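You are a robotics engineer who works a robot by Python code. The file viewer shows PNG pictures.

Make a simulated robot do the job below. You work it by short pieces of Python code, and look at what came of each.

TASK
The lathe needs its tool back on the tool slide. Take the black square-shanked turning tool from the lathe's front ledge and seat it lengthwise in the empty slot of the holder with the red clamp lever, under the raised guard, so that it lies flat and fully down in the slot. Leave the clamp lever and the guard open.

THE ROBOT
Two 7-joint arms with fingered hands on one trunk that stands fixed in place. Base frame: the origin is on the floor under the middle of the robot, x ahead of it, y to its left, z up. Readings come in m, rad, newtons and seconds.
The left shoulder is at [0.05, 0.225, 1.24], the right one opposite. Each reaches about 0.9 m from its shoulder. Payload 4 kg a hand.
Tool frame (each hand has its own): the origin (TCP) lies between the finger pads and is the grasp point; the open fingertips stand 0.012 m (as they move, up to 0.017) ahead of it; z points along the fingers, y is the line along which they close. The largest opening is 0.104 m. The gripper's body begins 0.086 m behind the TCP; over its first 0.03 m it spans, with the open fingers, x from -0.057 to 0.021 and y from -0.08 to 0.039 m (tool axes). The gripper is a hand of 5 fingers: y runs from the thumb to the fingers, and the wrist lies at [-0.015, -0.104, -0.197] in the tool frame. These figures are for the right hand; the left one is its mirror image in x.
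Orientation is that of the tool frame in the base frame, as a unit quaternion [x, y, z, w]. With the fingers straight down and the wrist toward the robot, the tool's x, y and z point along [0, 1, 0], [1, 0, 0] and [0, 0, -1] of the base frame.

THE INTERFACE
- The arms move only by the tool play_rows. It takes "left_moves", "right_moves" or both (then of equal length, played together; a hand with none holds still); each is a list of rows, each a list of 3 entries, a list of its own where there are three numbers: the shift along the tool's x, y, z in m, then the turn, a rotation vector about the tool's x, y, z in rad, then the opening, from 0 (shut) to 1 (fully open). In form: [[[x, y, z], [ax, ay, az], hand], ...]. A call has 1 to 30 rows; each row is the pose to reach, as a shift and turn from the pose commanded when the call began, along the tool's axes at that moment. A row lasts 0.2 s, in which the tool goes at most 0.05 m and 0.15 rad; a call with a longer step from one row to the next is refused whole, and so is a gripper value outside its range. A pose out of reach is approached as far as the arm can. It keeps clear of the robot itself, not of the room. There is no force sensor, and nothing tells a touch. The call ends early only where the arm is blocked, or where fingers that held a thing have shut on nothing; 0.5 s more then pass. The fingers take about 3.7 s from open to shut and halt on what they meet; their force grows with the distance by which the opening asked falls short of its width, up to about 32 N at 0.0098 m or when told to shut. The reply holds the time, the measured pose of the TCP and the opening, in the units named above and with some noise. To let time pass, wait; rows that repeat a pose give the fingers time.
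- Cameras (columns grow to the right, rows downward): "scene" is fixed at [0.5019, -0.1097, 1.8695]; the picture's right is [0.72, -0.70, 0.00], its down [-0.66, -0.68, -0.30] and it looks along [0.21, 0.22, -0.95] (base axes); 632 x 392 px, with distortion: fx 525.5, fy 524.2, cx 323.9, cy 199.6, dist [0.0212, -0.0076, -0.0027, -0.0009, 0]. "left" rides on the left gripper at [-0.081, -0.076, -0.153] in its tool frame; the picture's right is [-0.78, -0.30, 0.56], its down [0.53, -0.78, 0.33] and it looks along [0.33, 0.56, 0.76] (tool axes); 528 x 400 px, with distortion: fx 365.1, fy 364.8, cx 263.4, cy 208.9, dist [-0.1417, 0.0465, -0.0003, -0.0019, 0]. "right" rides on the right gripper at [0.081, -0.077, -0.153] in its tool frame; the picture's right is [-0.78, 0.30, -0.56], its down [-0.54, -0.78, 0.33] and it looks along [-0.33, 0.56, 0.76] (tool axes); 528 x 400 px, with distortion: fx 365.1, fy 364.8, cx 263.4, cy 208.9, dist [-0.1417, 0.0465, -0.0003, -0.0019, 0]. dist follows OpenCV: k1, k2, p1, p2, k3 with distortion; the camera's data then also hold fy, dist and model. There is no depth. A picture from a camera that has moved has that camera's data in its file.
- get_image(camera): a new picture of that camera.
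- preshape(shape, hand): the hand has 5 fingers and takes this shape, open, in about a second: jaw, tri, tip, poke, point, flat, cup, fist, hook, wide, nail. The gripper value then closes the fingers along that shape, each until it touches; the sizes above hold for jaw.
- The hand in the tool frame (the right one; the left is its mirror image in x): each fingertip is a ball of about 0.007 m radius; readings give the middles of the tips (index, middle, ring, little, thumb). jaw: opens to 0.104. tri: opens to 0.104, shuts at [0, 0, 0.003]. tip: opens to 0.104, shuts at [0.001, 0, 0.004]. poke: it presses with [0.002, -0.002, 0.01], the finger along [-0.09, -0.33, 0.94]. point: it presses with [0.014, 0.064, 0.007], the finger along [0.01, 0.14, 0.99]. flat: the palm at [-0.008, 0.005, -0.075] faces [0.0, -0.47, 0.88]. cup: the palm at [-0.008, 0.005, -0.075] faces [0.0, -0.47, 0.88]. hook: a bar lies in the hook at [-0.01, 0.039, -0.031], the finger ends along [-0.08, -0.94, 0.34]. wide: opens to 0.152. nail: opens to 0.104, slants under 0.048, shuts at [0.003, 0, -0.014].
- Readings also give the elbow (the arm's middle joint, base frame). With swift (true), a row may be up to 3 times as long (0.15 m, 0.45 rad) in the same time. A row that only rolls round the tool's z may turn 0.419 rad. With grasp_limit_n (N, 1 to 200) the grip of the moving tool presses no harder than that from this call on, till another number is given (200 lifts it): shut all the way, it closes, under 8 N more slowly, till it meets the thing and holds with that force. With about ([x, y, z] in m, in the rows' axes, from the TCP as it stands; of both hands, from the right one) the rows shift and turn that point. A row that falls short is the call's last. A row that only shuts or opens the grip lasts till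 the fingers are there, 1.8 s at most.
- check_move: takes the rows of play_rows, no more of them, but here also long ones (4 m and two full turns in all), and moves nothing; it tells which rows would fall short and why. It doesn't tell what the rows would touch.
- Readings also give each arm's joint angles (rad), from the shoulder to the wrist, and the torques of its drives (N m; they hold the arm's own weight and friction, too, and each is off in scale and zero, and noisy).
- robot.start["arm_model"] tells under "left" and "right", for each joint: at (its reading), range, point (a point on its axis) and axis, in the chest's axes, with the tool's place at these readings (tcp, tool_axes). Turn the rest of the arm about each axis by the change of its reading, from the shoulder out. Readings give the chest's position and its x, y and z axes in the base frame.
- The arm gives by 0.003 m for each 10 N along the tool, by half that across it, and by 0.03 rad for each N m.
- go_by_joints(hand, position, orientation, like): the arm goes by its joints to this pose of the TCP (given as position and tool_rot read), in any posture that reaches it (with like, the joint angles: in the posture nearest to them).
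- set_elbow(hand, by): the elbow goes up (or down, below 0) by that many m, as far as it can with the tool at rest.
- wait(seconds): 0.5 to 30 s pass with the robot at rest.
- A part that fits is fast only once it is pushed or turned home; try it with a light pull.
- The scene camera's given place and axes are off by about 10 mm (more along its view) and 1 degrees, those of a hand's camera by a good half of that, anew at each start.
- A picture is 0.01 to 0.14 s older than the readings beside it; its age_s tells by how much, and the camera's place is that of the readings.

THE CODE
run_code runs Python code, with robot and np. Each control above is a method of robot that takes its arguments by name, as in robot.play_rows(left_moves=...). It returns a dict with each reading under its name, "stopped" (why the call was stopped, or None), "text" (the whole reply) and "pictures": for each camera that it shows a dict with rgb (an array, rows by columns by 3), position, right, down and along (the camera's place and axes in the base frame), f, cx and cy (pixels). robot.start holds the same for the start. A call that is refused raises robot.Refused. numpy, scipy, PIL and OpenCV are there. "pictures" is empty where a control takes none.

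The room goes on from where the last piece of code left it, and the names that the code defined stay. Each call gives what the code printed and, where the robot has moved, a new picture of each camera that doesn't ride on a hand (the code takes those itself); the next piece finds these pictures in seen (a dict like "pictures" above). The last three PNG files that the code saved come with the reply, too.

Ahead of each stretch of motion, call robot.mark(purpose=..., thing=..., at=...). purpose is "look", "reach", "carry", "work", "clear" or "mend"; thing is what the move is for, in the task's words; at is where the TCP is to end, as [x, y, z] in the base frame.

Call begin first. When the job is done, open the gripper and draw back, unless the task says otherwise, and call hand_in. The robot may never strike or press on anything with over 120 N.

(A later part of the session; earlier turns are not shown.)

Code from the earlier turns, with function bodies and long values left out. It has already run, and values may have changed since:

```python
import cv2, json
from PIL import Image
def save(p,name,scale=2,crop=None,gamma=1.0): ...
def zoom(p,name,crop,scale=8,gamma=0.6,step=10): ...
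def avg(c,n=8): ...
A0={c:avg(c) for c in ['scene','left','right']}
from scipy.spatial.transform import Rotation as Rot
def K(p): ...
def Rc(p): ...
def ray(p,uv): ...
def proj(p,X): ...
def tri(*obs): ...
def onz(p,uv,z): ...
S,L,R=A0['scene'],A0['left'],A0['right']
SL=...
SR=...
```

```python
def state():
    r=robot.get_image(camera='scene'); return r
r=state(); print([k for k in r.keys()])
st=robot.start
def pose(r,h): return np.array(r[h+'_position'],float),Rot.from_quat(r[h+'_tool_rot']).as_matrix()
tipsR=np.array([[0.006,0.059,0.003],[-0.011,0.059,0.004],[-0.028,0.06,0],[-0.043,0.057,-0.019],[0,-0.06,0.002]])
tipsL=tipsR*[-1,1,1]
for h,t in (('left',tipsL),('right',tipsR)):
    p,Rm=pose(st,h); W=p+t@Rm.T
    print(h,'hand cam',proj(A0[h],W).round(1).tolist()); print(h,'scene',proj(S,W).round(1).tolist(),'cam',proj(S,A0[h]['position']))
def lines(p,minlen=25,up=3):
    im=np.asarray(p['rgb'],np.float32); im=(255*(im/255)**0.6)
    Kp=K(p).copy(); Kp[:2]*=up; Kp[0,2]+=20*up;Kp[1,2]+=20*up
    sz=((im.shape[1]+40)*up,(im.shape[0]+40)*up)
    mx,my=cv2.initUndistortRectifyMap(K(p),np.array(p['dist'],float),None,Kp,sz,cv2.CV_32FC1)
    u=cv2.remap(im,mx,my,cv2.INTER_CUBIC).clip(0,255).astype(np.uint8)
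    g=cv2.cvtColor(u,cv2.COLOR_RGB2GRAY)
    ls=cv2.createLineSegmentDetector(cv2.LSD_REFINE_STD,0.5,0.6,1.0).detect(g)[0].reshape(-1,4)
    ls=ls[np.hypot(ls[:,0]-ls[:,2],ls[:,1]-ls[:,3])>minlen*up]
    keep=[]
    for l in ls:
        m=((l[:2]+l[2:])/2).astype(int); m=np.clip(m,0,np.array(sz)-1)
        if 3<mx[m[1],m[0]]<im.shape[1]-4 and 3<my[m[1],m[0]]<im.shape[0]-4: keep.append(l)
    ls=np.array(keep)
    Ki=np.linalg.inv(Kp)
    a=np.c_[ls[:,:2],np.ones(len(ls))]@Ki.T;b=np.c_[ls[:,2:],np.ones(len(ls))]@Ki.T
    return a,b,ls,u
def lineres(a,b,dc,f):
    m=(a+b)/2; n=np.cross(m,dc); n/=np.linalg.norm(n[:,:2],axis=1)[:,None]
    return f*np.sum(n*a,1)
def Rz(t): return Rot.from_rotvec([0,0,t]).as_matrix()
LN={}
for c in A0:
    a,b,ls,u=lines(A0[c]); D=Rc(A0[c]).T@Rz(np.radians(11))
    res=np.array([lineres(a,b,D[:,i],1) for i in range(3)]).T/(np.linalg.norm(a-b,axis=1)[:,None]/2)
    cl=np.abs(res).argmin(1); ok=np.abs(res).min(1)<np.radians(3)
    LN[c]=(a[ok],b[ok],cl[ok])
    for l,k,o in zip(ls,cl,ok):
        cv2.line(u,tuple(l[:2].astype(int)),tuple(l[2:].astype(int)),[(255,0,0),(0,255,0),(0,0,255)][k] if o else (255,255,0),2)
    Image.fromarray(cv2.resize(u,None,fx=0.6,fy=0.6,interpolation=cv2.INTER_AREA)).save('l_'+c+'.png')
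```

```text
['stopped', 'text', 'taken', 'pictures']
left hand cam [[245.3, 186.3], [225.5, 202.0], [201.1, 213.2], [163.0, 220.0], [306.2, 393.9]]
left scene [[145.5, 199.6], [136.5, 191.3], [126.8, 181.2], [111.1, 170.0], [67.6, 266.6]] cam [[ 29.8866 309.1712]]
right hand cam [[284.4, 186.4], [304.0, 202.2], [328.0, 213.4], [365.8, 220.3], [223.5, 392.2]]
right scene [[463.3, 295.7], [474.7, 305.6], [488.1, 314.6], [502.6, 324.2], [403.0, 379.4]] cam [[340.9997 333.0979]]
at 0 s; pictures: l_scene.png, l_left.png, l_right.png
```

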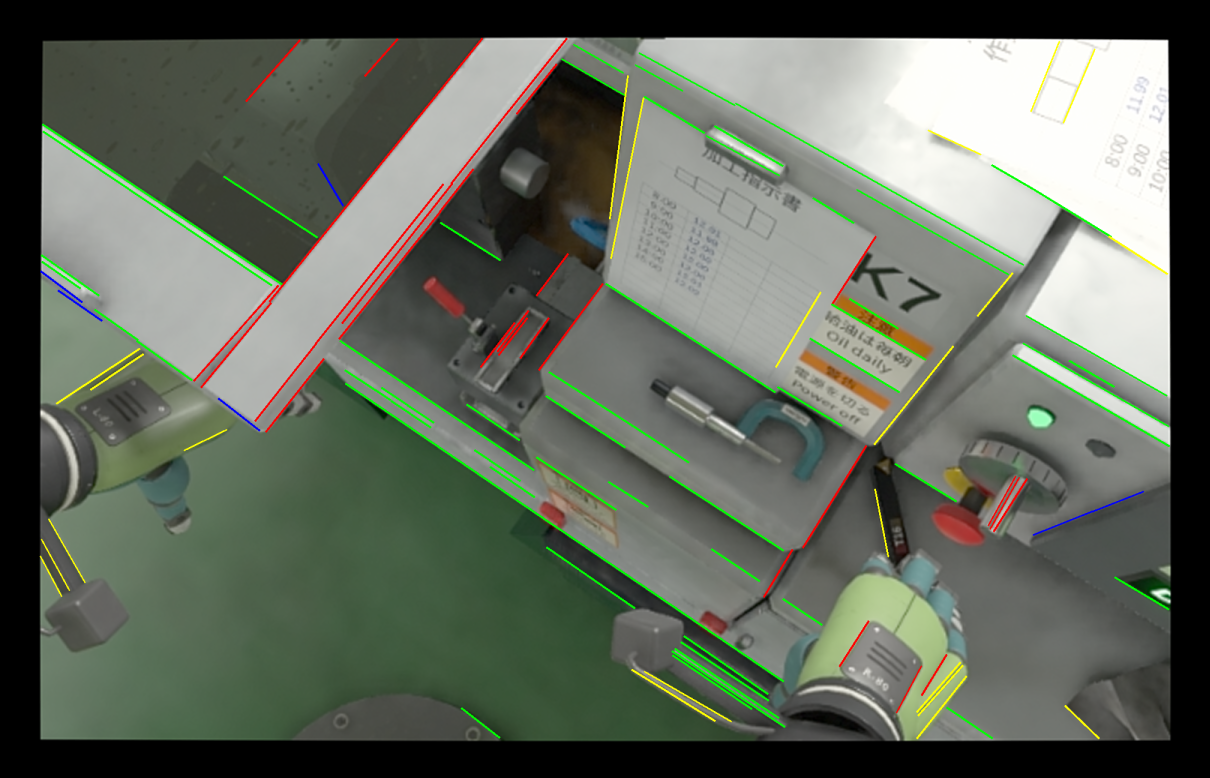

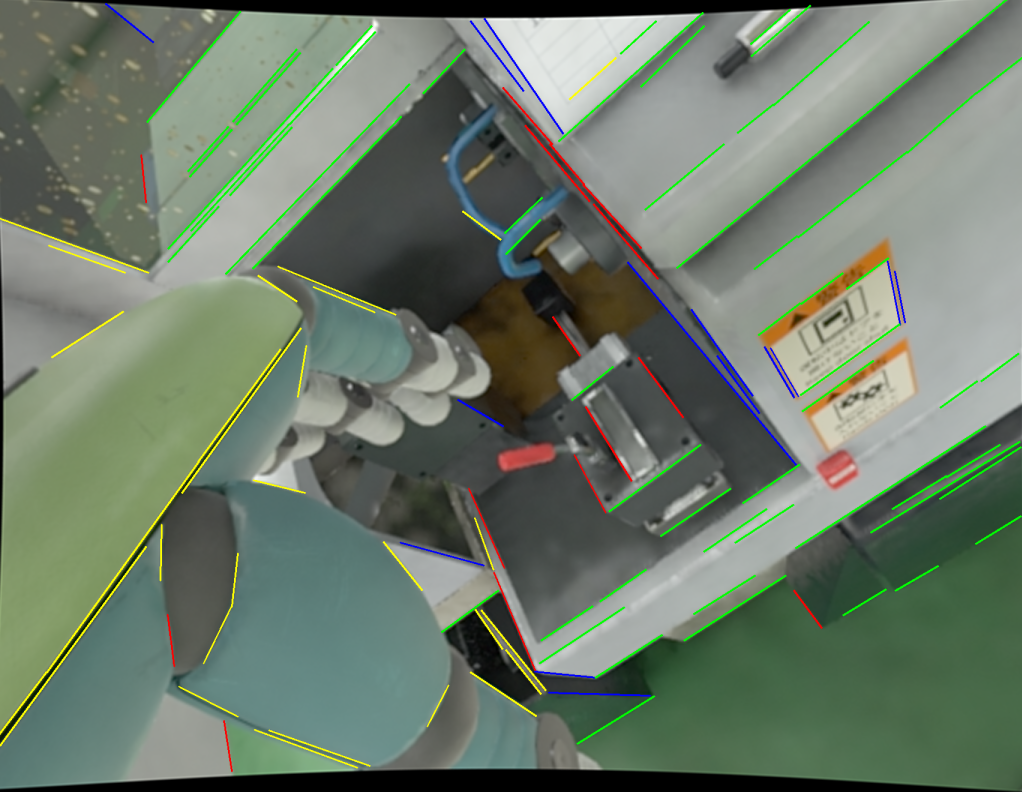

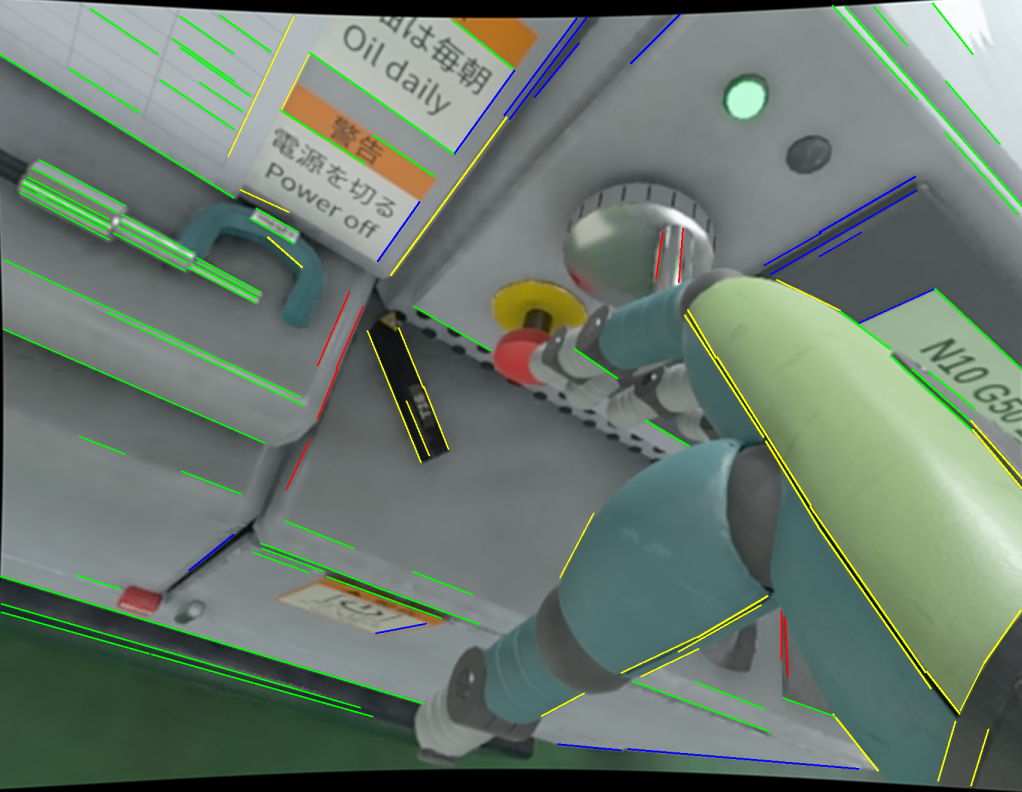

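```python
def multi(items,name,scale=8,gamma=0.6,cols=3):
    ims=[]
    for p,crop in items:
        zoom(p,'/tmp/_t.bmp',crop,scale,gamma); ims.append(np.array(Image.open('/tmp/_t.bmp')))
    H=max(i.shape[0] for i in ims);W=max(i.shape[1] for i in ims)
    rows=(len(ims)+cols-1)//cols
    out=np.zeros((rows*H,cols*W,3),np.uint8)
    for k,i in enumerate(ims): out[(k//cols)*H:(k//cols)*H+i.shape[0],(k%cols)*W:(k%cols)*W+i.shape[1]]=i
    Image.fromarray(out).save(name)
multi([(S,(15,180,85,240)),(S,(50,240,120,300)),(S,(120,175,190,235)),(S,(435,315,505,375)),(S,(270,228,340,288)),(S,(360,300,430,360))],'a.png',6)
multi([(L,(145,160,260,240)),(L,(390,110,500,190)),(L,(390,175,500,255)),(R,(270,160,385,240))],'b.png',5,cols=2)
multi([(R,(195,340,265,400)),(L,(265,340,335,400)),(R,(45,275,115,335)),(L,(350,0,420,60)),(R,(0,65,70,125)),(S,(330,175,400,235))],'c.png',6)
```

```text
at 0 s; pictures: a.png, b.png, c.png
```

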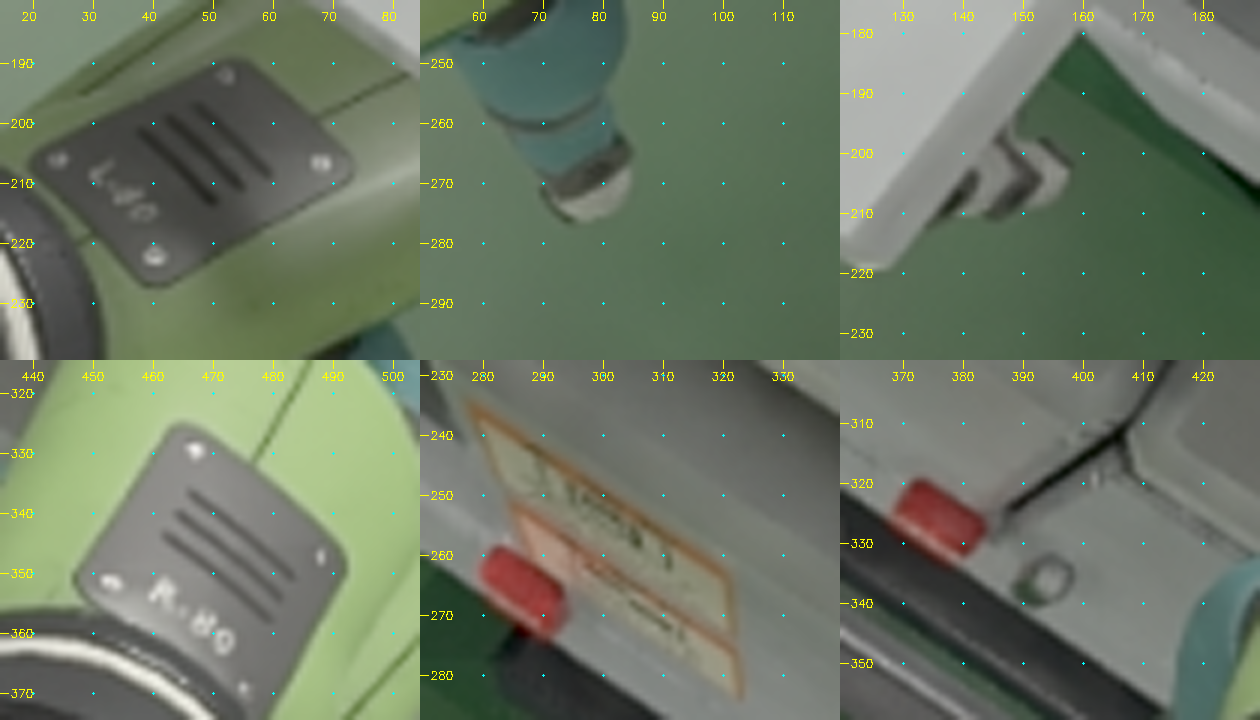

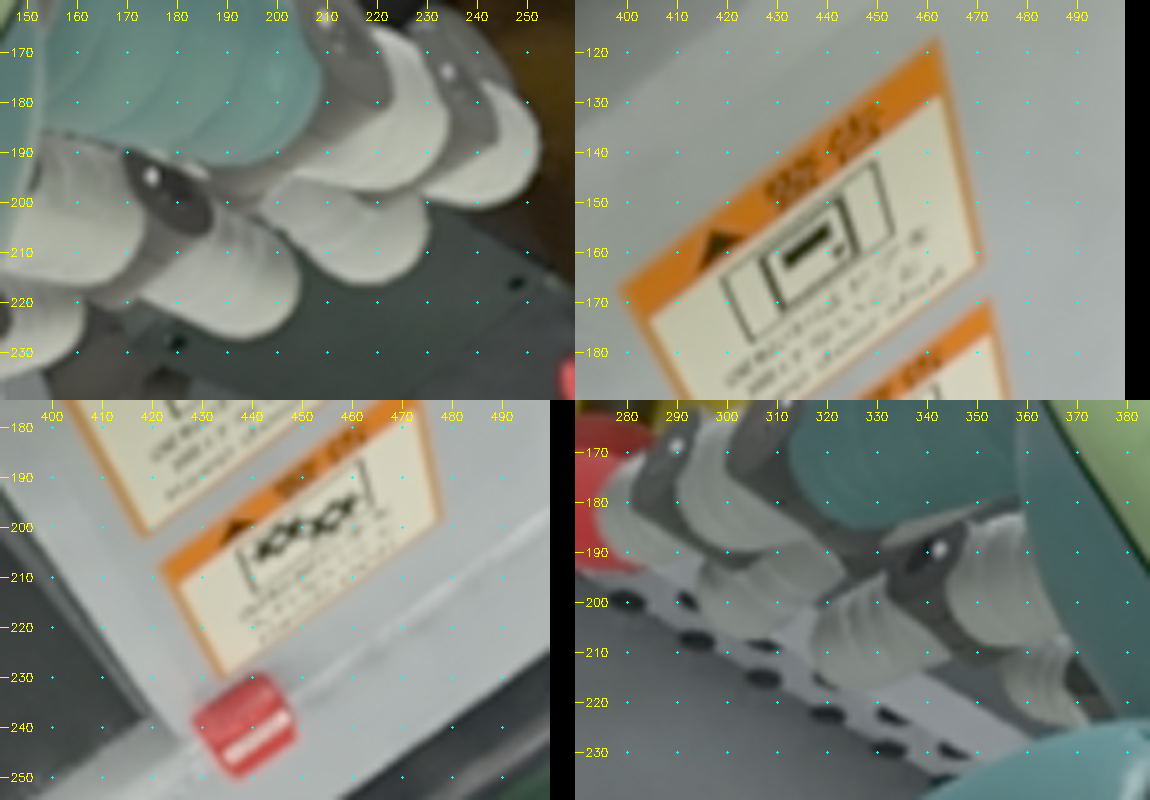

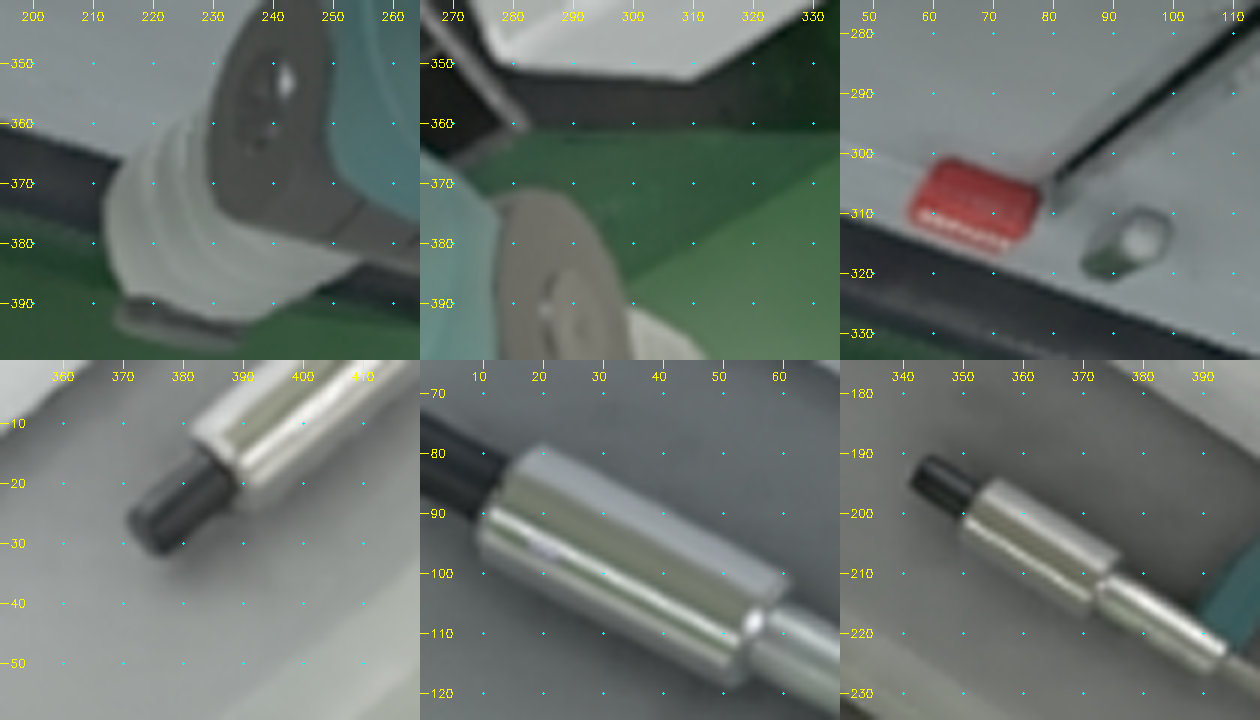

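```python
from scipy.optimize import least_squares
V={'S':('scene',S),'L':('left',L),'R':('right',R)}
OBS={}
def add(name,v,uv,s=0.6): OBS.setdefault(name,{})[v]=(np.array(uv,float),s)
for k,(a,b) in SL.items():
    s=0.4 if 'hole' in k else 1.0
    add(k,'S',a,s);add(k,'L',b,s)
for k,(a,b) in SR.items():
    s=2.5 if k in('estop','step corner','ledge corner','mic anvil') else 0.7
    add(k,'S',a,s);add(k,'R',b,s)
for k,a,b in [('lab tl',(277.5,234.3),(398,167)),('lab tr',(321.3,262.5),(462.5,116.5)),('lab2 br',(323.5,284.5),(478.5,198.5)),('paper bl',(317,137.5),(292,63.3))]:
    add(k,'S',a,0.7);add(k,'L',b,0.7)
add('mic neck','S',(352.8,199),0.8);add('mic neck','L',(386,17.5),1);add('mic neck','R',(13.5,86.5),1)
add('red stop','S',(286.7,266.2),0.7);add('red stop','L',(438.5,239.5),0.7)
add('redstop2','S',(376,326.2),0.7);add('redstop2','R',(67,308.6),0.7)
add('hole far-right','L',(328.8,182),0.4)
KN=[]
pl,Rl=pose(st,'left');pr,Rr=pose(st,'right')
for i,uv in zip(range(3),[(241,189.3),(219,204.8),(193,215.8)]): KN.append(('L',pl+Rl@tipsL[i],uv,3))
for i,uv in zip((0,1,2,4),[(285.5,182),(305.5,196),(328,206.5),(227,379)]): KN.append(('R',pr+Rr@tipsR[i],uv,3))
KN+= [('S',pl+Rl@tipsL[0],(152,203.5),1.5),('S',pl+Rl@tipsL[4],(77.5,270),1.5),('S',pr+Rr@tipsR[0],(468.5,296),4)]
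# constraints in the lathe frame: (a,b,axis,sigma)
CON=[]
for a,b in [('hole far-left','hole near-left'),('hole far-right','hole near-right'),('rim far-left','rim near-left'),('rim far-right','rim near-right')]: CON+=[(a,b,1,0.0005),(a,b,2,0.0003)]
for a,b in [('hole far-left','hole far-right'),('hole near-left','hole near-right'),('rim far-left','rim far-right'),('rim near-left','rim near-right'),('lab tl','lab tr'),('orange r','orange l'),('red stop','redstop2')]: CON+=[(a,b,0,0.0005),(a,b,2,0.0003)]
CON+=[('mic end','mic tip',2,0.002),('mic end','mic neck',2,0.001),('orange r','label corner',1,0.001),('oil corner','label corner',1,0.001)]
LNV={'S':LN['scene'],'L':LN['left'],'R':LN['right']}
cams=['scene','left','right']
def corr(p,e):
    q=dict(p);M=Rc(p);M2=M@Rot.from_rotvec(e[:3]).as_matrix()
    q['position']=np.array(p['position'])+M@e[3:];q['right'],q['down'],q['along']=M2.T;return q
XP={}
def BA(verbose=True,jit=()):
    global E,YAW,XP,VC
    names=list(OBS);x0=[]
    for n in names:
        if n in XP: x0.append(XP[n])
        elif len(OBS[n])>1: x0.append(tri(*[(V[v][1],o[0]) for v,o in OBS[n].items()])[0])
        else:
            v,o=list(OBS[n].items())[0];x0.append(onz(V[v][1],o[0],0.8))
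    nj=6*len(jit)
    x0=np.r_[np.zeros(18),np.radians(11),np.zeros(nj),np.ravel(x0)]
    def un(x):
        E={c:x[6*i:6*i+6] for i,c in enumerate(cams)}
        J={v:x[19+6*i:25+6*i] for i,v in enumerate(jit)}
        return E,x[18],dict(zip(names,x[19+nj:].reshape(-1,3))),{v:corr(p,E[c]+J.get(v,0)) for v,(c,p) in V.items()}
    def f(x):
        E,yaw,X,C=un(x);r=[]
        for c in cams:
            k=1 if c=='scene' else 0.6
            r+=list(E[c]/(k*np.array([0.012,0.012,0.012,0.007,0.007,0.012])))
        if nj: r+=list((x[19:19+nj].reshape(-1,6)/[0.0015,0.0015,0.0015,0.0005,0.0005,0.0005]).ravel())
        rb=lambda z:np.sign(z)*np.sqrt(2*2.0*(np.sqrt(1+z*z/2.0)-1))
        for v in V:
            ns=[n for n in names if v in OBS[n]]
            if ns:
                r+=list(rb(((proj(C[v],[X[n] for n in ns])-[OBS[n][v][0] for n in ns])/np.array([[OBS[n][v][1]] for n in ns])).ravel()))
        for v,W,uv,s in KN: r+=list((proj(C[v],W)[0]-uv)/s)
        D=Rz(yaw)
        for a,b,ax,s in CON: r.append((X[a]-X[b])@D[:,ax]/s)
        for v,(a,b,cl) in LNV.items():
            Dc=Rc(C[v]).T@D
            for k in (0,1):
                z=lineres(a[cl==k],b[cl==k],Dc[:,k],C[v]['f'])/0.2
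                r+=list(np.sign(z)*np.sqrt(np.log1p(z*z)))
        return np.array(r)
    s=least_squares(f,x0,x_scale=0.01,max_nfev=60)
    E,YAW,XP,VC=un(s.x);sd=np.sqrt(np.diag(np.linalg.pinv(s.jac.T@s.jac)))
    print('cost',s.cost,'yaw',np.degrees(YAW),np.degrees(sd[18]))
    for i,c in enumerate(cams): print(c,np.degrees(E[c][:3]),E[c][3:],'sd',np.degrees(sd[6*i:6*i+3]),sd[6*i+3:6*i+6])
    if verbose:
        for i,n in enumerate(names):
            print(n.ljust(16),XP[n],'lathe',XP[n]@Rz(YAW),'sd',sd[19+nj+3*i:22+nj+3*i],{v:round(float(np.linalg.norm(proj(VC[v],XP[n])[0]-o[0])),1) for v,o in OBS[n].items()})
        print([(v,(proj(VC[v],W)[0]-uv).round(1).tolist()) for v,W,uv,s in KN])
BA()
```

```text
cost 106.19322033443218 yaw 10.9974411399415 0.17562584516806598
scene [-0.6246 -0.7163  1.1168] [ 0.0021 -0.0072 -0.0047] sd [0.1745 0.2053 0.1703] [0.0028 0.0022 0.0031]
left [ 0.058   0.6208 -0.9385] [ 0.0006 -0.0021  0.0117] sd [0.2338 0.1544 0.1451] [0.0011 0.0013 0.0026]
right [-0.415  -0.0749  0.1399] [-0.0007  0.0016 -0.0071] sd [0.2394 0.1322 0.1469] [0.0009 0.0012 0.0021]
hole far-left    [0.7307 0.3343 0.7891] lathe [0.781  0.1888 0.7891] sd [0.004  0.0035 0.0082] {'S': 0.1, 'L': 0.0}
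hole near-left   [0.6182 0.3125 0.7891] lathe [0.6664 0.1888 0.7891] sd [0.003  0.0033 0.0082] {'S': 0.1, 'L': 0.0}
hole near-right  [0.6367 0.2175 0.7891] lathe [0.6665 0.092  0.7891] sd [0.0031 0.0024 0.0082] {'S': 0.1, 'L': 0.1}
rim far-left     [0.7297 0.2992 0.8001] lathe [0.7733 0.1545 0.8001] sd [0.0043 0.0035 0.0087] {'S': 0.6, 'L': 0.8}
rim far-right    [0.7354 0.2694 0.8001] lathe [0.7733 0.1242 0.8001] sd [0.0043 0.0032 0.0087] {'S': 0.2, 'L': 0.2}
rim near-left    [0.617  0.2773 0.8001] lathe [0.6586 0.1545 0.8001] sd [0.0032 0.0033 0.0087] {'S': 0.2, 'L': 0.2}
rim near-right   [0.6228 0.2475 0.8   ] lathe [0.6586 0.1241 0.8   ] sd [0.0033 0.0029 0.0087] {'S': 0.6, 'L': 0.5}
lever end        [0.6495 0.3625 0.8999] lathe [0.7067 0.2319 0.8999] sd [0.0039 0.0047 0.0086] {'S': 0.4, 'L': 0.3}
lever base       [0.6547 0.3245 0.8632] lathe [0.7045 0.1937 0.8632] sd [0.0041 0.0044 0.0095] {'S': 0.5, 'L': 0.4}
red stop         [0.5762 0.1087 0.7087] lathe [ 0.5864 -0.0032  0.7087] sd [0.0029 0.0018 0.0109] {'S': 0.4, 'L': 0.1}
mic end          [0.6934 0.0557 1.0999] lathe [ 0.6913 -0.0776  1.0999] sd [0.0028 0.0015 0.0037] {'S': 0.6, 'L': 0.4}
insert           [ 0.7964 -0.1329  1.047 ] lathe [ 0.7564 -0.2824  1.047 ] sd [0.0042 0.0017 0.006 ] {'S': 0.2, 'R': 0.2}
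label 1          [ 0.756  -0.1807  1.0482] lathe [ 0.7077 -0.3216  1.0482] sd [0.0039 0.002  0.0062] {'S': 0.2, 'R': 0.2}
mic tip          [ 0.7181 -0.0665  1.0988] lathe [ 0.6922 -0.2023  1.0988] sd [0.0028 0.0013 0.004 ] {'S': 1.0, 'R': 0.6}
mic anvil        [ 0.7252 -0.0882  1.0876] lathe [ 0.6951 -0.2249  1.0876] sd [0.008  0.0024 0.015 ] {'S': 0.0, 'R': 0.0}
label corner     [ 0.7835 -0.1018  1.102 ] lathe [ 0.7497 -0.2494  1.102 ] sd [0.0037 0.0014 0.0049] {'S': 0.1, 'R': 0.1}
orange r         [ 0.7958 -0.0993  1.1706] lathe [ 0.7623 -0.2493  1.1706] sd [0.0035 0.0014 0.0036] {'S': 0.5, 'R': 0.2}
orange l         [ 0.7814 -0.0239  1.1707] lathe [ 0.7625 -0.1725  1.1707] sd [0.0033 0.0013 0.0036] {'S': 0.5, 'R': 0.2}
oil corner       [ 0.7997 -0.0988  1.1863] lathe [ 0.7661 -0.2496  1.1863] sd [0.0036 0.0014 0.0036] {'S': 0.1, 'R': 0.2}
green            [ 0.7972 -0.1727  1.3051] lathe [ 0.7496 -0.3216  1.3051] sd [0.0033 0.0018 0.0025] {'S': 0.3, 'R': 0.2}
redstop2         [ 0.6213 -0.1227  0.7087] lathe [ 0.5865 -0.239   0.7087] sd [0.0032 0.0017 0.011 ] {'S': 0.2, 'R': 0.4}
estop            [ 0.7665 -0.2014  1.137 ] lathe [ 0.714  -0.3439  1.137 ] sd [0.0067 0.0036 0.0095] {'S': 0.6, 'R': 0.5}
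step corner      [ 0.6841 -0.1228  1.0328] lathe [ 0.6481 -0.2511  1.0328] sd [0.0089 0.0028 0.024 ] {'S': 0.5, 'R': 0.4}
ledge corner     [ 0.6421 -0.1375  1.0162] lathe [ 0.6041 -0.2575  1.0162] sd [0.0088 0.0036 0.0328] {'S': 0.5, 'R': 0.3}
lab tl           [0.5864 0.1088 0.9934] lathe [ 0.5964 -0.0051  0.9934] sd [0.0021 0.0015 0.0045] {'S': 1.0, 'L': 0.5}
lab tr           [0.6042 0.0176 0.9934] lathe [ 0.5964 -0.098   0.9934] sd [0.0022 0.0013 0.0045] {'S': 0.7, 'L': 0.4}
lab2 br          [0.6019 0.0173 0.7385] lathe [ 0.5941 -0.0978  0.7385] sd [0.0031 0.0015 0.0094] {'S': 0.2, 'L': 0.1}
paper bl         [0.7339 0.1561 1.0903] lathe [0.7502 0.0132 1.0903] sd [0.0031 0.0018 0.0041] {'S': 0.6, 'L': 0.4}
mic neck         [0.6966 0.0398 1.0999] lathe [ 0.6915 -0.0938  1.0999] sd [0.0025 0.0014 0.0036] {'S': 0.5, 'L': 0.1, 'R': 0.4}
hole far-right   [0.7491 0.2393 0.7891] lathe [0.781  0.092  0.7891] sd [0.0041 0.0026 0.0082] {'L': 0.0}
[('L', [-1.4, -0.7]), ('L', [-0.6, 0.0]), ('L', [-0.4, 0.3]), ('R', [-0.2, -0.1]), ('R', [-1.2, 1.2]), ('R', [-0.3, 1.6]), ('R', [0.5, -0.3]), ('S', [0.5, -0.5]), ('S', [0.3, 0.6]), ('S', [0.6, -3.2])]
at 0 s; pictures: none, as the robot has not moved
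```

```python
D=Rz(YAW)
Sc,Lc,Rcc=VC['S'],VC['L'],VC['R']
def onl(p,uv,ax,val):
    o,d=ray(p,uv);o=o@D;d=d@D;return o+d*(val-o[ax])/d[ax]
for n,uv in dict(tail_r=(229.3,230.2),tail_l=(219,234.3),head_r=(199.5,154),head_l=(190,158.8)).items(): print(n,onz(Rcc,uv,1.047),onl(Rcc,uv,2,1.047))
for z in (1.035,1.033,1.031): print(z,onl(Rcc,(214,236.8),2,z),onl(Rcc,(185.3,164),2,z))
for n,a,b in [('crank end',(531,275),(353,143)),('wheel left',(513,236),(293,122)),('wheel right',(574,254),(374.5,119)),('panel bl',(476,236),(206,152)),('estop left',(498,266),(254,178)),('screen tl',(640,250),(478,90))]:
    X,e=tri((Sc,a),(Rcc,b));print(n,X@D,e)
for n,uv,z in [('step front-left',(281,186),1.088),('step front-right',(420,280),1.088),('step back-right',(459,226),1.088),('step back-left',(318,139),1.088),('step low right',(424,285),1.035),('step low right2',(462,227),1.035),('ledge front-left',(410,313),1.031),('box front-left',(270,216),1.031),('tray rim',(200,203),0.70),('tray rim in',(200,190),0.70)]:
    print(n,onl(Sc,uv,2,z))
for n,uv in [('guard tip',(124,219)),('guard far',(293,5)),('head top-left',(337,4))]:
    for v in (0.02,0.03,0.04): print(n,onl(Sc,uv,1,v))
for n,uv in [('guard hinge r',(237,13))]:
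    for v in (0.02,0.03,0.04): print(n,onl(Lc,uv,1,v))
print('head top right',onl(Sc,(550,125),1,-0.25),'panel top left',onl(Sc,(548,172),1,-0.285))
print('tray left corner',onl(Lc,(278,350),2,0.70),'sub block',tri((Sc,(258.5,124)),(Lc,(272,225)))[0]@D)
print('sub nose',onl(Sc,(272,76),0,0.88))
```

```text
tail_r [ 0.7415 -0.2117  1.047 ] [ 0.6875 -0.3493  1.047 ]
tail_l [ 0.7288 -0.2029  1.047 ] [ 0.6767 -0.3382  1.047 ]
head_r [ 0.8041 -0.1318  1.047 ] [ 0.7642 -0.2827  1.047 ]
head_l [ 0.7895 -0.1257  1.047 ] [ 0.751 -0.274  1.047]
1.035 [ 0.6768 -0.3376  1.035 ] [ 0.7491 -0.2735  1.035 ]
1.033 [ 0.6777 -0.3384  1.033 ] [ 0.7504 -0.2739  1.033 ]
1.031 [ 0.6787 -0.3391  1.031 ] [ 0.7518 -0.2743  1.031 ]
crank end [ 0.6864 -0.3385  1.2589] [0.002 0.002]
wheel left [ 0.7357 -0.3126  1.2012] [0.0031 0.0031]
wheel right [ 0.7404 -0.3697  1.2509] [0.0031 0.0031]
panel bl [ 0.7567 -0.284   1.0673] [0.0004 0.0004]
estop left [ 0.7151 -0.3262  1.1251] [0.0011 0.0011]
screen tl [ 0.7486 -0.4045  1.3283] [0.0014 0.0014]
step front-left [0.6501 0.0135 1.088 ]
step front-right [ 0.6445 -0.2456  1.088 ]
step back-right [ 0.7491 -0.2522  1.088 ]
step back-left [0.7493 0.0101 1.088 ]
step low right [ 0.6524 -0.2578  1.035 ]
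step low right2 [ 0.7686 -0.2605  1.035 ]
ledge front-left [ 0.6032 -0.2625  1.031 ]
box front-left [0.6092 0.0137 1.031 ]
tray rim [0.5952 0.253  0.7   ]
tray rim in [0.6205 0.2728 0.7   ]
guard tip [0.473  0.02   1.4242]
guard tip [0.4729 0.03   1.4038]
guard tip [0.4727 0.04   1.3834]
guard far [0.737  0.02   1.4304]
guard far [0.7486 0.03   1.4103]
guard far [0.7603 0.04   1.3902]
head top-left [0.817  0.02   1.3442]
head top-left [0.8323 0.03   1.3203]
head top-left [0.8476 0.04   1.2963]
guard hinge r [0.9985 0.02   1.0594]
guard hinge r [0.6235 0.03   1.2572]
guard hinge r [0.2485 0.04   1.455 ]
head top right [ 0.7511 -0.25    1.4445] panel top left [ 0.7663 -0.285   1.3409]
tray left corner [0.5872 0.3855 0.7   ] sub block [0.8307 0.2564 0.7192]
sub nose [0.88   0.2223 0.8972]
at 0 s; pictures: none, as the robot has not moved
```

```python
def ortho(p,z,ur,vr,res=0.0002,gamma=0.6,grid=0.01,gain=1.0):
    us=np.arange(ur[1],ur[0],-res);vs=np.arange(vr[1],vr[0],-res)
    U,Vv=np.meshgrid(us,vs,indexing='ij')
    W=np.c_[U.ravel(),Vv.ravel(),np.full(U.size,z)]@D.T
    m=proj(p,W).reshape(U.shape+(2,)).astype(np.float32)
    im=cv2.remap(np.asarray(p['rgb'],np.float32),m[...,0],m[...,1],cv2.INTER_CUBIC)
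    im=(255*(gain*im.clip(0,255)/255)**gamma).clip(0,255).astype(np.uint8)
    for u in np.arange(np.ceil(ur[0]/grid)*grid,ur[1],grid):
        y=int((ur[1]-u)/res);cv2.putText(im,'%.2f'%u,(0,y+4),0,0.38,(255,255,0),1)
        for v in np.arange(np.ceil(vr[0]/grid)*grid,vr[1],grid):
            x=int((vr[1]-v)/res);cv2.circle(im,(x,y),1,(0,255,255),-1);cv2.putText(im,'%.2f'%v,(x-14,12),0,0.38,(255,255,0),1)
    return im
S2=corr(avg('scene',24),E['scene']);L2=corr(avg('left',24),E['left']);R2=corr(avg('right',24),E['right'])
Image.fromarray(np.hstack([ortho(p,0.80,(0.635,0.795),(0.10,0.22),gain=1.5) for p in (S2,L2)])).save('a.png')
Image.fromarray(np.hstack([ortho(p,1.047,(0.655,0.785),(-0.37,-0.25),gain=2,gamma=0.5) for p in (S2,R2)])).save('b.png')
multi([(S2,(228,145,268,190)),(L2,(285,210,325,255))],'c.png',16,gamma=0.5,cols=2)
```

```text
at 0 s; pictures: a.png, b.png, c.png
```

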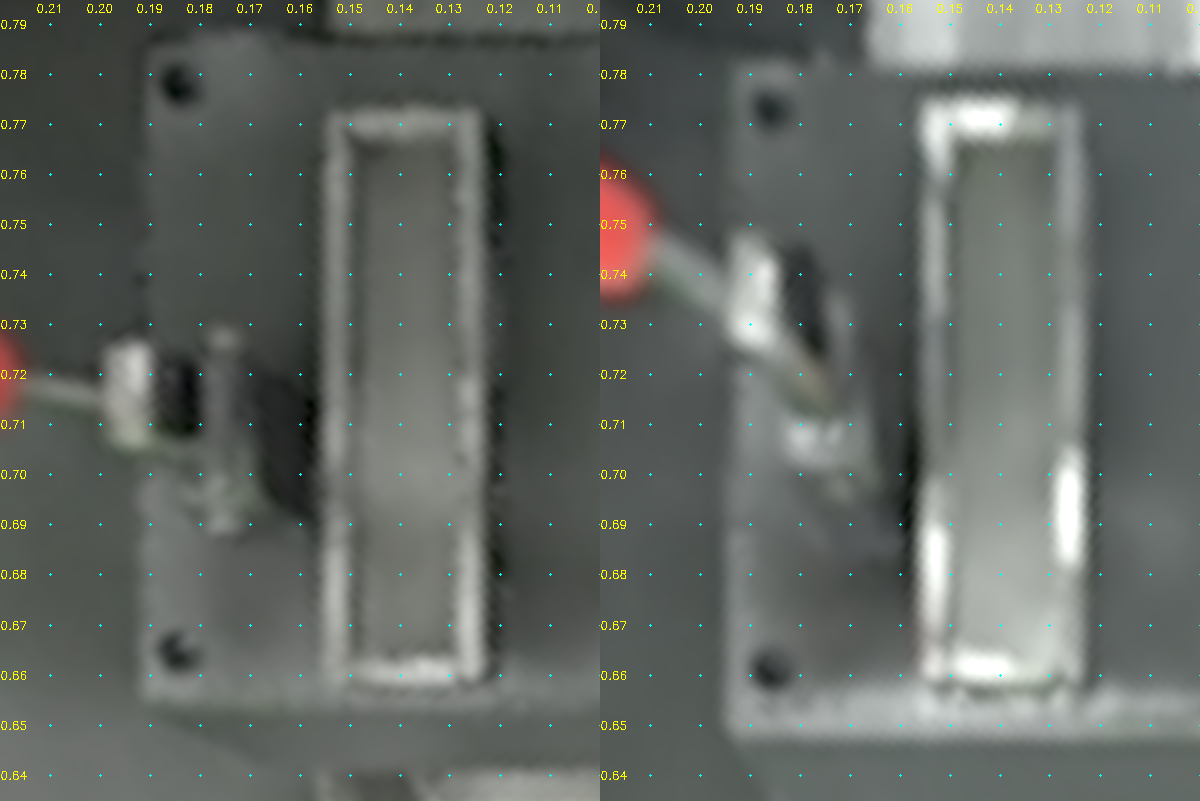

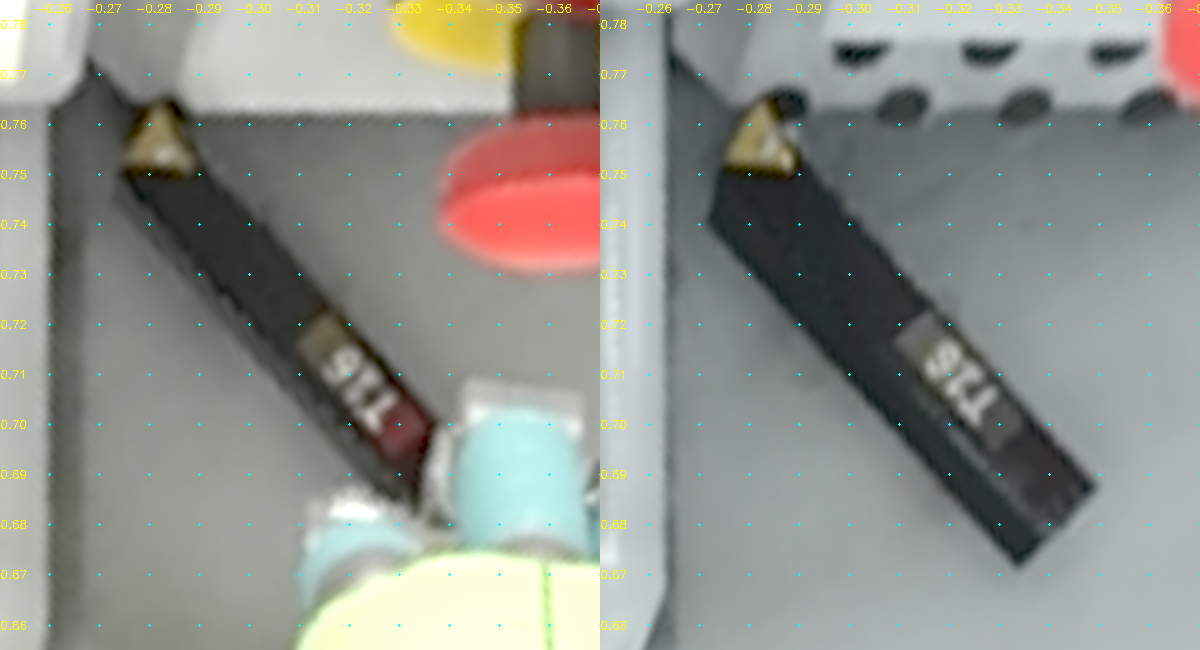

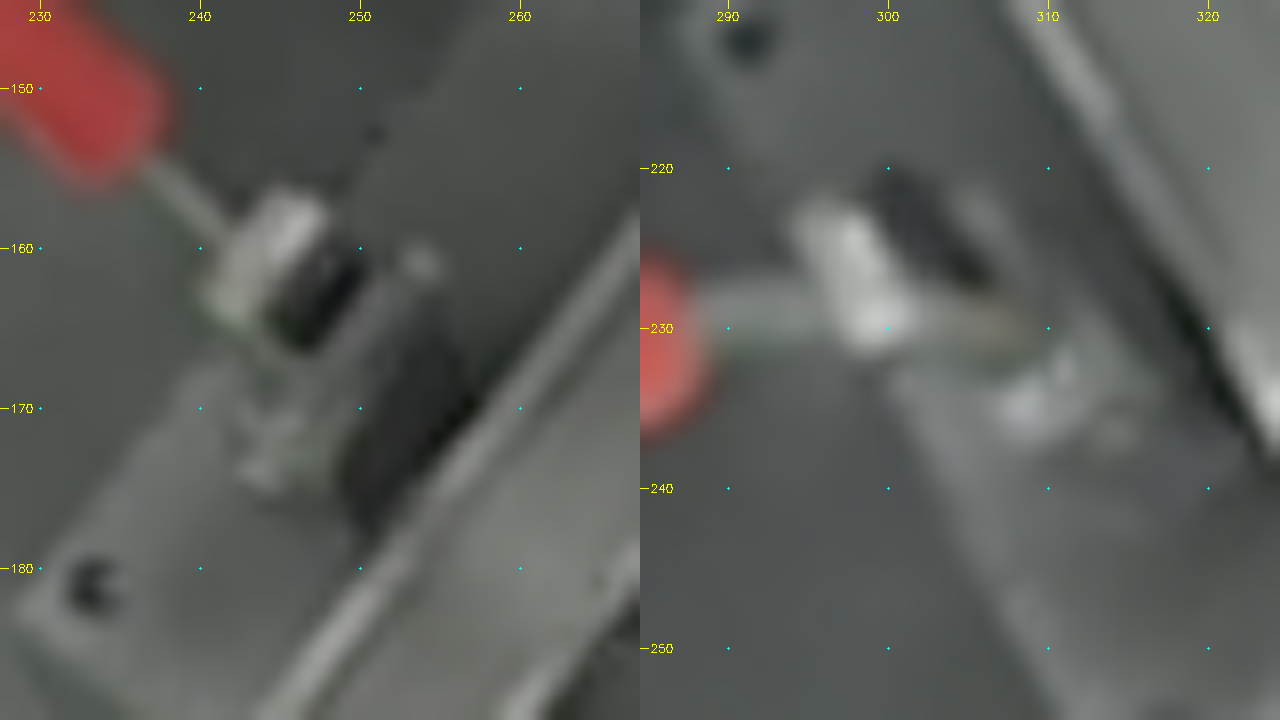

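```python
AM=st['arm_model'];CH=np.array([0,0,1.24])
def fk(q,h='right'):
    m=AM[h];Rm=np.eye(3);t=np.zeros(3);pts=[];axs=[]
    for i in range(7):
        a=np.array(m['axis'][i]);a/=np.linalg.norm(a);p=np.array(m['point'][i])
        pts.append(Rm@p+t+CH);axs.append(Rm@a)
        Ri=Rot.from_rotvec(a*(q[i]-m['at'][i])).as_matrix()
        t=Rm@(p-Ri@p)+t;Rm=Rm@Ri
    T=np.array(m['tool_axes']).T;u,s,vt=np.linalg.svd(T)
    return Rm@np.array(m['tcp'])+t+CH,Rm@u@vt,np.array(pts),np.array(axs)
def ik(P,Rt,q0,h='right',w=0.002):
    rg=np.array(AM[h]['range'])
    def f(q):
        p,Rm,_,_=fk(q,h);return np.r_[p-P,0.3*Rot.from_matrix(Rt.T@Rm).as_rotvec(),w*(q-q0)]
    s=least_squares(f,np.clip(q0,rg[:,0]+1e-3,rg[:,1]-1e-3),bounds=(rg[:,0],rg[:,1]))
    return s.x,np.linalg.norm(s.fun[:6])
def RB(head,p,roll=0):
    # head: heading of the turning tool (tail->tip) in the lathe frame, deg
    a=np.radians(head)+YAW;d=np.array([np.cos(a),np.sin(a),0]);n1=np.array([-d[1],d[0],0]);p=np.radians(p)
    z=d*np.sin(p)-np.array([0,0,1])*np.cos(p);x=np.cross(n1,z)
    return Rot.from_rotvec(-d*np.radians(roll)).as_matrix()@np.array([x,n1,z]).T
q0=np.array(st['right_joint angles'])
Ppick=D@np.array([0.6927,-0.3346,1.043]);Pplace=D@np.array([0.68,0.139,0.808])
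rng=np.random.default_rng(0);rg=np.array(AM['right']['range'])
for nm,P,Rt in [('pick',Ppick,RB(41,50)),('place',Pplace,RB(0,50))]:
    print(nm)
    for k in range(10):
        q,e=ik(P,Rt,q0 if k==0 else rng.uniform(rg[:,0],rg[:,1]),w=0.0005)
        if e<0.002: pts=fk(q)[2];print(k,q.round(2),'elbow',pts[3]@D,'wrist',pts[5]@D)
print('rag',onl(Sc,(575,372),2,1.04),onl(Sc,(600,355),2,1.04),onl(Sc,(590,390),2,1.04),onl(Rcc,(370,340),2,1.035),onl(Rcc,(392,348),2,1.035))
```

```text
pick
place
0 [ 0.97 -0.3  -1.43  0.58  1.13 -0.24 -1.27] elbow [ 0.2968 -0.1626  1.0559] wrist [0.5386 0.0346 0.9464]
1 [ 0.77 -0.4  -0.73  0.58  0.76 -0.43 -1.68] elbow [ 0.2608 -0.1282  1.0217] wrist [0.5386 0.0345 0.9464]
2 [ 1.2  -0.35 -2.17  0.58  0.01 -0.01  0.66] elbow [ 0.3238 -0.1539  1.1129] wrist [0.5385 0.0346 0.9463]
8 [ 0.92 -0.31 -1.29  0.58  1.06 -0.28 -1.35] elbow [ 0.2897 -0.1587  1.0466] wrist [0.5386 0.0346 0.9464]
9 [ 0.77 -0.4  -0.73  0.58  0.76 -0.43 -1.68] elbow [ 0.2607 -0.1282  1.0217] wrist [0.5386 0.0345 0.9464]
rag [ 0.665  -0.5107  1.04  ] [ 0.708  -0.5306  1.04  ] [ 0.6543 -0.5401  1.04  ] [ 0.6307 -0.618   1.035 ] [ 0.6315 -0.6697  1.035 ]
at 0 s; pictures: none, as the robot has not moved
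```

```python
for q4 in (0.035,0.1,0.2,0.3,0.4,0.5,0.6):
    q=q0.copy();q[3]=q4;pts=fk(q)[2];print(q4,np.linalg.norm(pts[5]-pts[1]).round(4),end='; ')
print()
sh=np.array([0.05,-0.225,1.24]);wr=np.array([-0.015,-0.104,-0.197])
for p in (40,45,50,55,60):
    print(p,[(h,round(float(np.linalg.norm(Ppick+RB(h,p)@wr-sh)),3)) for h in (41,35,32,30,28,25,20)],'place',[(h,round(float(np.linalg.norm(Pplace+RB(h,p)@wr-sh)),3)) for h in (0,-10)])
from scipy.spatial.transform import Slerp
CMD={'right':(pr.copy(),Rr.copy()),'left':(pl.copy(),Rl.copy())}
def torows(poses,h='right',base=None):
    p0,R0=base or CMD[h]
    return [[(R0.T@(p-p0)).tolist(),Rot.from_matrix(R0.T@Rm).as_rotvec().tolist(),float(g)] for p,Rm,g in poses]
for h in (32,28):
    Rt=RB(h,52)
    c=robot.check_move(right_moves=torows([(Ppick-0.12*Rt[:,2],Rt,0.4),(Ppick,Rt,0.4),(Ppick-0.12*Rt[:,2],Rt,0.4),(D@[0.48,-0.1,1.1],RB(5,52),0.4),(D@[0.52,0.135,0.95],RB(-5,52),0.4),(Pplace,RB(-5,52),0.4)]))
    print(c['text'])
```

```text
0.035 0.6807; 0.1 0.6812; 0.2 0.6807; 0.3 0.6784; 0.4 0.6745; 0.5 0.6689; 0.6 0.6616; 
40 [(41, 0.717), (35, 0.701), (32, 0.693), (30, 0.688), (28, 0.682), (25, 0.674), (20, 0.661)] place [(0, 0.675), (-10, 0.671)]
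45 [(41, 0.711), (35, 0.694), (32, 0.686), (30, 0.68), (28, 0.674), (25, 0.666), (20, 0.651)] place [(0, 0.669), (-10, 0.666)]
50 [(41, 0.707), (35, 0.689), (32, 0.679), (30, 0.673), (28, 0.667), (25, 0.658), (20, 0.643)] place [(0, 0.664), (-10, 0.662)]
55 [(41, 0.703), (35, 0.684), (32, 0.674), (30, 0.668), (28, 0.661), (25, 0.652), (20, 0.636)] place [(0, 0.66), (-10, 0.66)]
60 [(41, 0.7), (35, 0.68), (32, 0.67), (30, 0.663), (28, 0.657), (25, 0.647), (20, 0.63)] place [(0, 0.659), (-10, 0.66)]
every row is in reach
right fingertips at the last pose, as now bent (base frame): [[0.633, 0.324, 0.802], [0.644, 0.326, 0.815], [0.652, 0.327, 0.831], [0.646, 0.324, 0.854], [0.649, 0.208, 0.808]]
every row is in reach
right fingertips at the last pose, as now bent (base frame): [[0.633, 0.324, 0.802], [0.644, 0.326, 0.815], [0.652, 0.327, 0.831], [0.646, 0.324, 0.854], [0.649, 0.208, 0.808]]
at 0 s; pictures: scene
```

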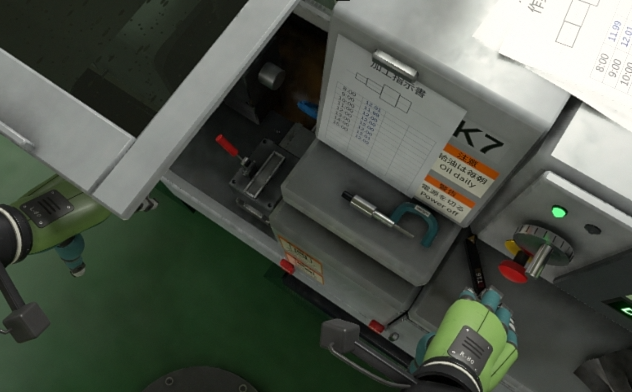

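```python
def hand_spheres(g=0.015):
    s=[(0.004,g,0.004,0.008),(0.006,g+0.013,-0.012,0.009),(0.008,0.036+g*0.4,-0.035,0.01),(0.01,0.035,-0.055,0.011),(0.01,0.028,-0.075,0.013)]
    for x in (-0.011,-0.03,-0.048):
        s+=[(x,0.028,-0.075,0.012),(x,0.025,-0.05,0.01),(x,0.02,-0.026-(0.014 if x<-0.04 else 0),0.01),(x,-0.005,-0.03-(0.014 if x<-0.04 else 0),0.009)]
    for x in (-0.042,-0.017,0.006):
        for t in np.linspace(0,1,4): s.append((x,-0.045+0.07*t,-0.112+0.035*t,0.017))
    s+=[(0.006,-0.035,-0.085,0.018),(0.004,-0.034-0.3*g,-0.047,0.014),(0,-0.014-g,-0.018,0.01),(0,-g,0.003,0.008)]
    s+=[(-0.015,-0.06,-0.138,0.04),(-0.015,-0.08,-0.165,0.042),(-0.015,-0.104,-0.197,0.05),(0.086,-0.085,-0.164,0.025)]
    return np.array(s)
BOX={'ledge':((0.6,-1.0,0),(1.2,-0.255,1.031)),'headbox':((0.594,-0.255,0),(1.2,0.017,1.033)),'step':((0.643,-0.258,1.0),(0.8,0.017,1.09)),'mic':((0.68,-0.235,1.09),(0.745,-0.075,1.112)),
'head':((0.748,-0.26,1.0),(1.2,0.02,1.36)),'panel':((0.75,-1.0,1.04),(1.2,-0.28,1.4)),'screen':((0.74,-1.0,1.1),(1.2,-0.4,1.4)),'estop':((0.71,-0.365,1.108),(0.76,-0.323,1.155)),'wheel':((0.728,-0.38,1.19),(0.76,-0.305,1.27)),'crank':((0.685,-0.355,1.235),(0.76,-0.33,1.27)),
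'rag':((0.65,-0.7,1.0),(0.76,-0.505,1.06)),'tray':((0.58,-0.26,0),(1.2,0.39,0.715)),'block':((0.657,0.083,0.7),(0.79,0.198,0.789)),'post':((0.69,0.16,0.78),(0.722,0.19,0.85)),'lever':((0.697,0.185,0.85),(0.714,0.24,0.908)),'guard':((0.47,0.02,1.33),(0.8,0.6,1.5))}
def clear(P,Rt,g=0.015):
    s=hand_spheres(g);W=(P+s[:,:3]@Rt.T)@D;out={}
    for k,(a,b) in BOX.items():
        d=np.linalg.norm(np.maximum(np.maximum(np.array(a)-W,W-np.array(b)),0),axis=1)-s[:,3]
        out[k]=(round(float(d.min()),3),int(d.argmin()))
    return sorted(out.items(),key=lambda t:t[1][0])[:3]
Rg=RB(30,52)
print('pick',clear(Ppick,Rg,0.025));print('place',clear(Pplace,RB(-8,52)),clear(Pplace,RB(0,52)))
def bez(pts,t):
    pts=[np.array(p,float) for p in pts]
    while len(pts)>1: pts=[a*(1-t)+b*t for a,b in zip(pts[:-1],pts[1:])]
    return pts[0]
Ppre=Ppick-0.05*Rg[:,2]+np.array([0,0,0.008])
sl=Slerp([0,1],Rot.from_matrix([Rr,Rg]))
print('angle',Rot.from_matrix(Rr.T@Rg).magnitude())
ctrl=[pr,D@[0.56,-0.33,1.19],Ppre-0.07*Rg[:,2],Ppre]
q=q0.copy()
for t in np.linspace(0,1,11):
    P=bez(ctrl,t);Rt=sl(t).as_matrix();q,e=ik(P,Rt,q);pts=fk(q)[2]
    print(round(t,1),P@D,q.round(2),round(e,4),'el',pts[3]@D,clear(P,Rt,0.04))
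```

```text
pick [('ledge', (-0.002, 0)), ('estop', (0.01, 16)), ('panel', (0.035, 32))]
place [('post', (-0.001, 11)), ('block', (0.005, 0)), ('lever', (0.021, 15))] [('post', (0.002, 11)), ('block', (0.005, 0)), ('headbox', (0.013, 34))]
angle 2.3141932634994613
0.0 [ 0.5701 -0.291   1.2527] [ 1.44  0.49 -0.7   1.58  0.9  -1.89  0.61] 0.0 el [ 0.2852 -0.4412  1.2148] [('crank', (0.064, 1)), ('wheel', (0.096, 1)), ('panel', (0.117, 2))]
0.1 [ 0.5688 -0.303   1.2338] [ 1.35  0.58 -0.67  1.68  0.94 -1.74  0.42] 0.0 el [ 0.2625 -0.4642  1.1897] [('crank', (0.067, 1)), ('wheel', (0.1, 1)), ('panel', (0.121, 1))]
0.2 [ 0.5708 -0.3152  1.215 ] [ 1.25  0.65 -0.63  1.74  0.99 -1.58  0.2 ] 0.0 el [ 0.2381 -0.4829  1.1667] [('crank', (0.069, 1)), ('wheel', (0.103, 1)), ('estop', (0.114, 0))]
0.3 [ 0.5757 -0.3271  1.1963] [ 1.16  0.71 -0.58  1.75  1.08 -1.42 -0.06] 0.0 el [ 0.2149 -0.4962  1.1466] [('crank', (0.072, 1)), ('estop', (0.105, 0)), ('wheel', (0.105, 1))]
0.4 [ 0.5831 -0.3381  1.1779] [ 1.07  0.75 -0.54  1.72  1.2  -1.29 -0.37] 0.0 el [ 0.197  -0.503   1.1295] [('crank', (0.067, 15)), ('estop', (0.096, 0)), ('step', (0.103, 0))]
0.5 [ 0.5926 -0.3476  1.1599] [ 1.01  0.75 -0.49  1.65  1.34 -1.22 -0.72] 0.0 el [ 0.1881 -0.5028  1.115 ] [('crank', (0.061, 15)), ('estop', (0.09, 0)), ('step', (0.091, 0))]
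0.6 [ 0.6039 -0.3552  1.1425] [ 0.97  0.73 -0.45  1.54  1.49 -1.22 -1.09] 0.0 el [ 0.1899 -0.4961  1.1037] [('crank', (0.059, 15)), ('step', (0.079, 0)), ('estop', (0.086, 0))]
0.7 [ 0.6165 -0.3602  1.1259] [ 0.97  0.68 -0.42  1.4   1.61 -1.29 -1.45] 0.0 el [ 0.2013 -0.4849  1.0983] [('crank', (0.061, 14)), ('step', (0.069, 0)), ('ledge', (0.075, 32))]
0.8 [ 0.6301 -0.3621  1.1101] [ 1.01  0.62 -0.42  1.22  1.68 -1.4  -1.78] 0.0 el [ 0.2201 -0.4712  1.1015] [('ledge', (0.062, 32)), ('step', (0.062, 0)), ('estop', (0.067, 15))]
0.9 [ 0.6442 -0.3603  1.0953] [ 1.09  0.55 -0.44  1.02  1.72 -1.53 -2.1 ] 0.0 el [ 0.2445 -0.4548  1.1145] [('ledge', (0.051, 32)), ('step', (0.055, 1)), ('estop', (0.055, 16))]
1.0 [ 0.6586 -0.3543  1.0818] [ 1.19  0.46 -0.49  0.76  1.71 -1.66 -2.43] 0.0 el [ 0.2736 -0.4335  1.1393] [('ledge', (0.037, 0)), ('estop', (0.039, 32)), ('step', (0.052, 1))]
at 0 s; pictures: none, as the robot has not moved
```

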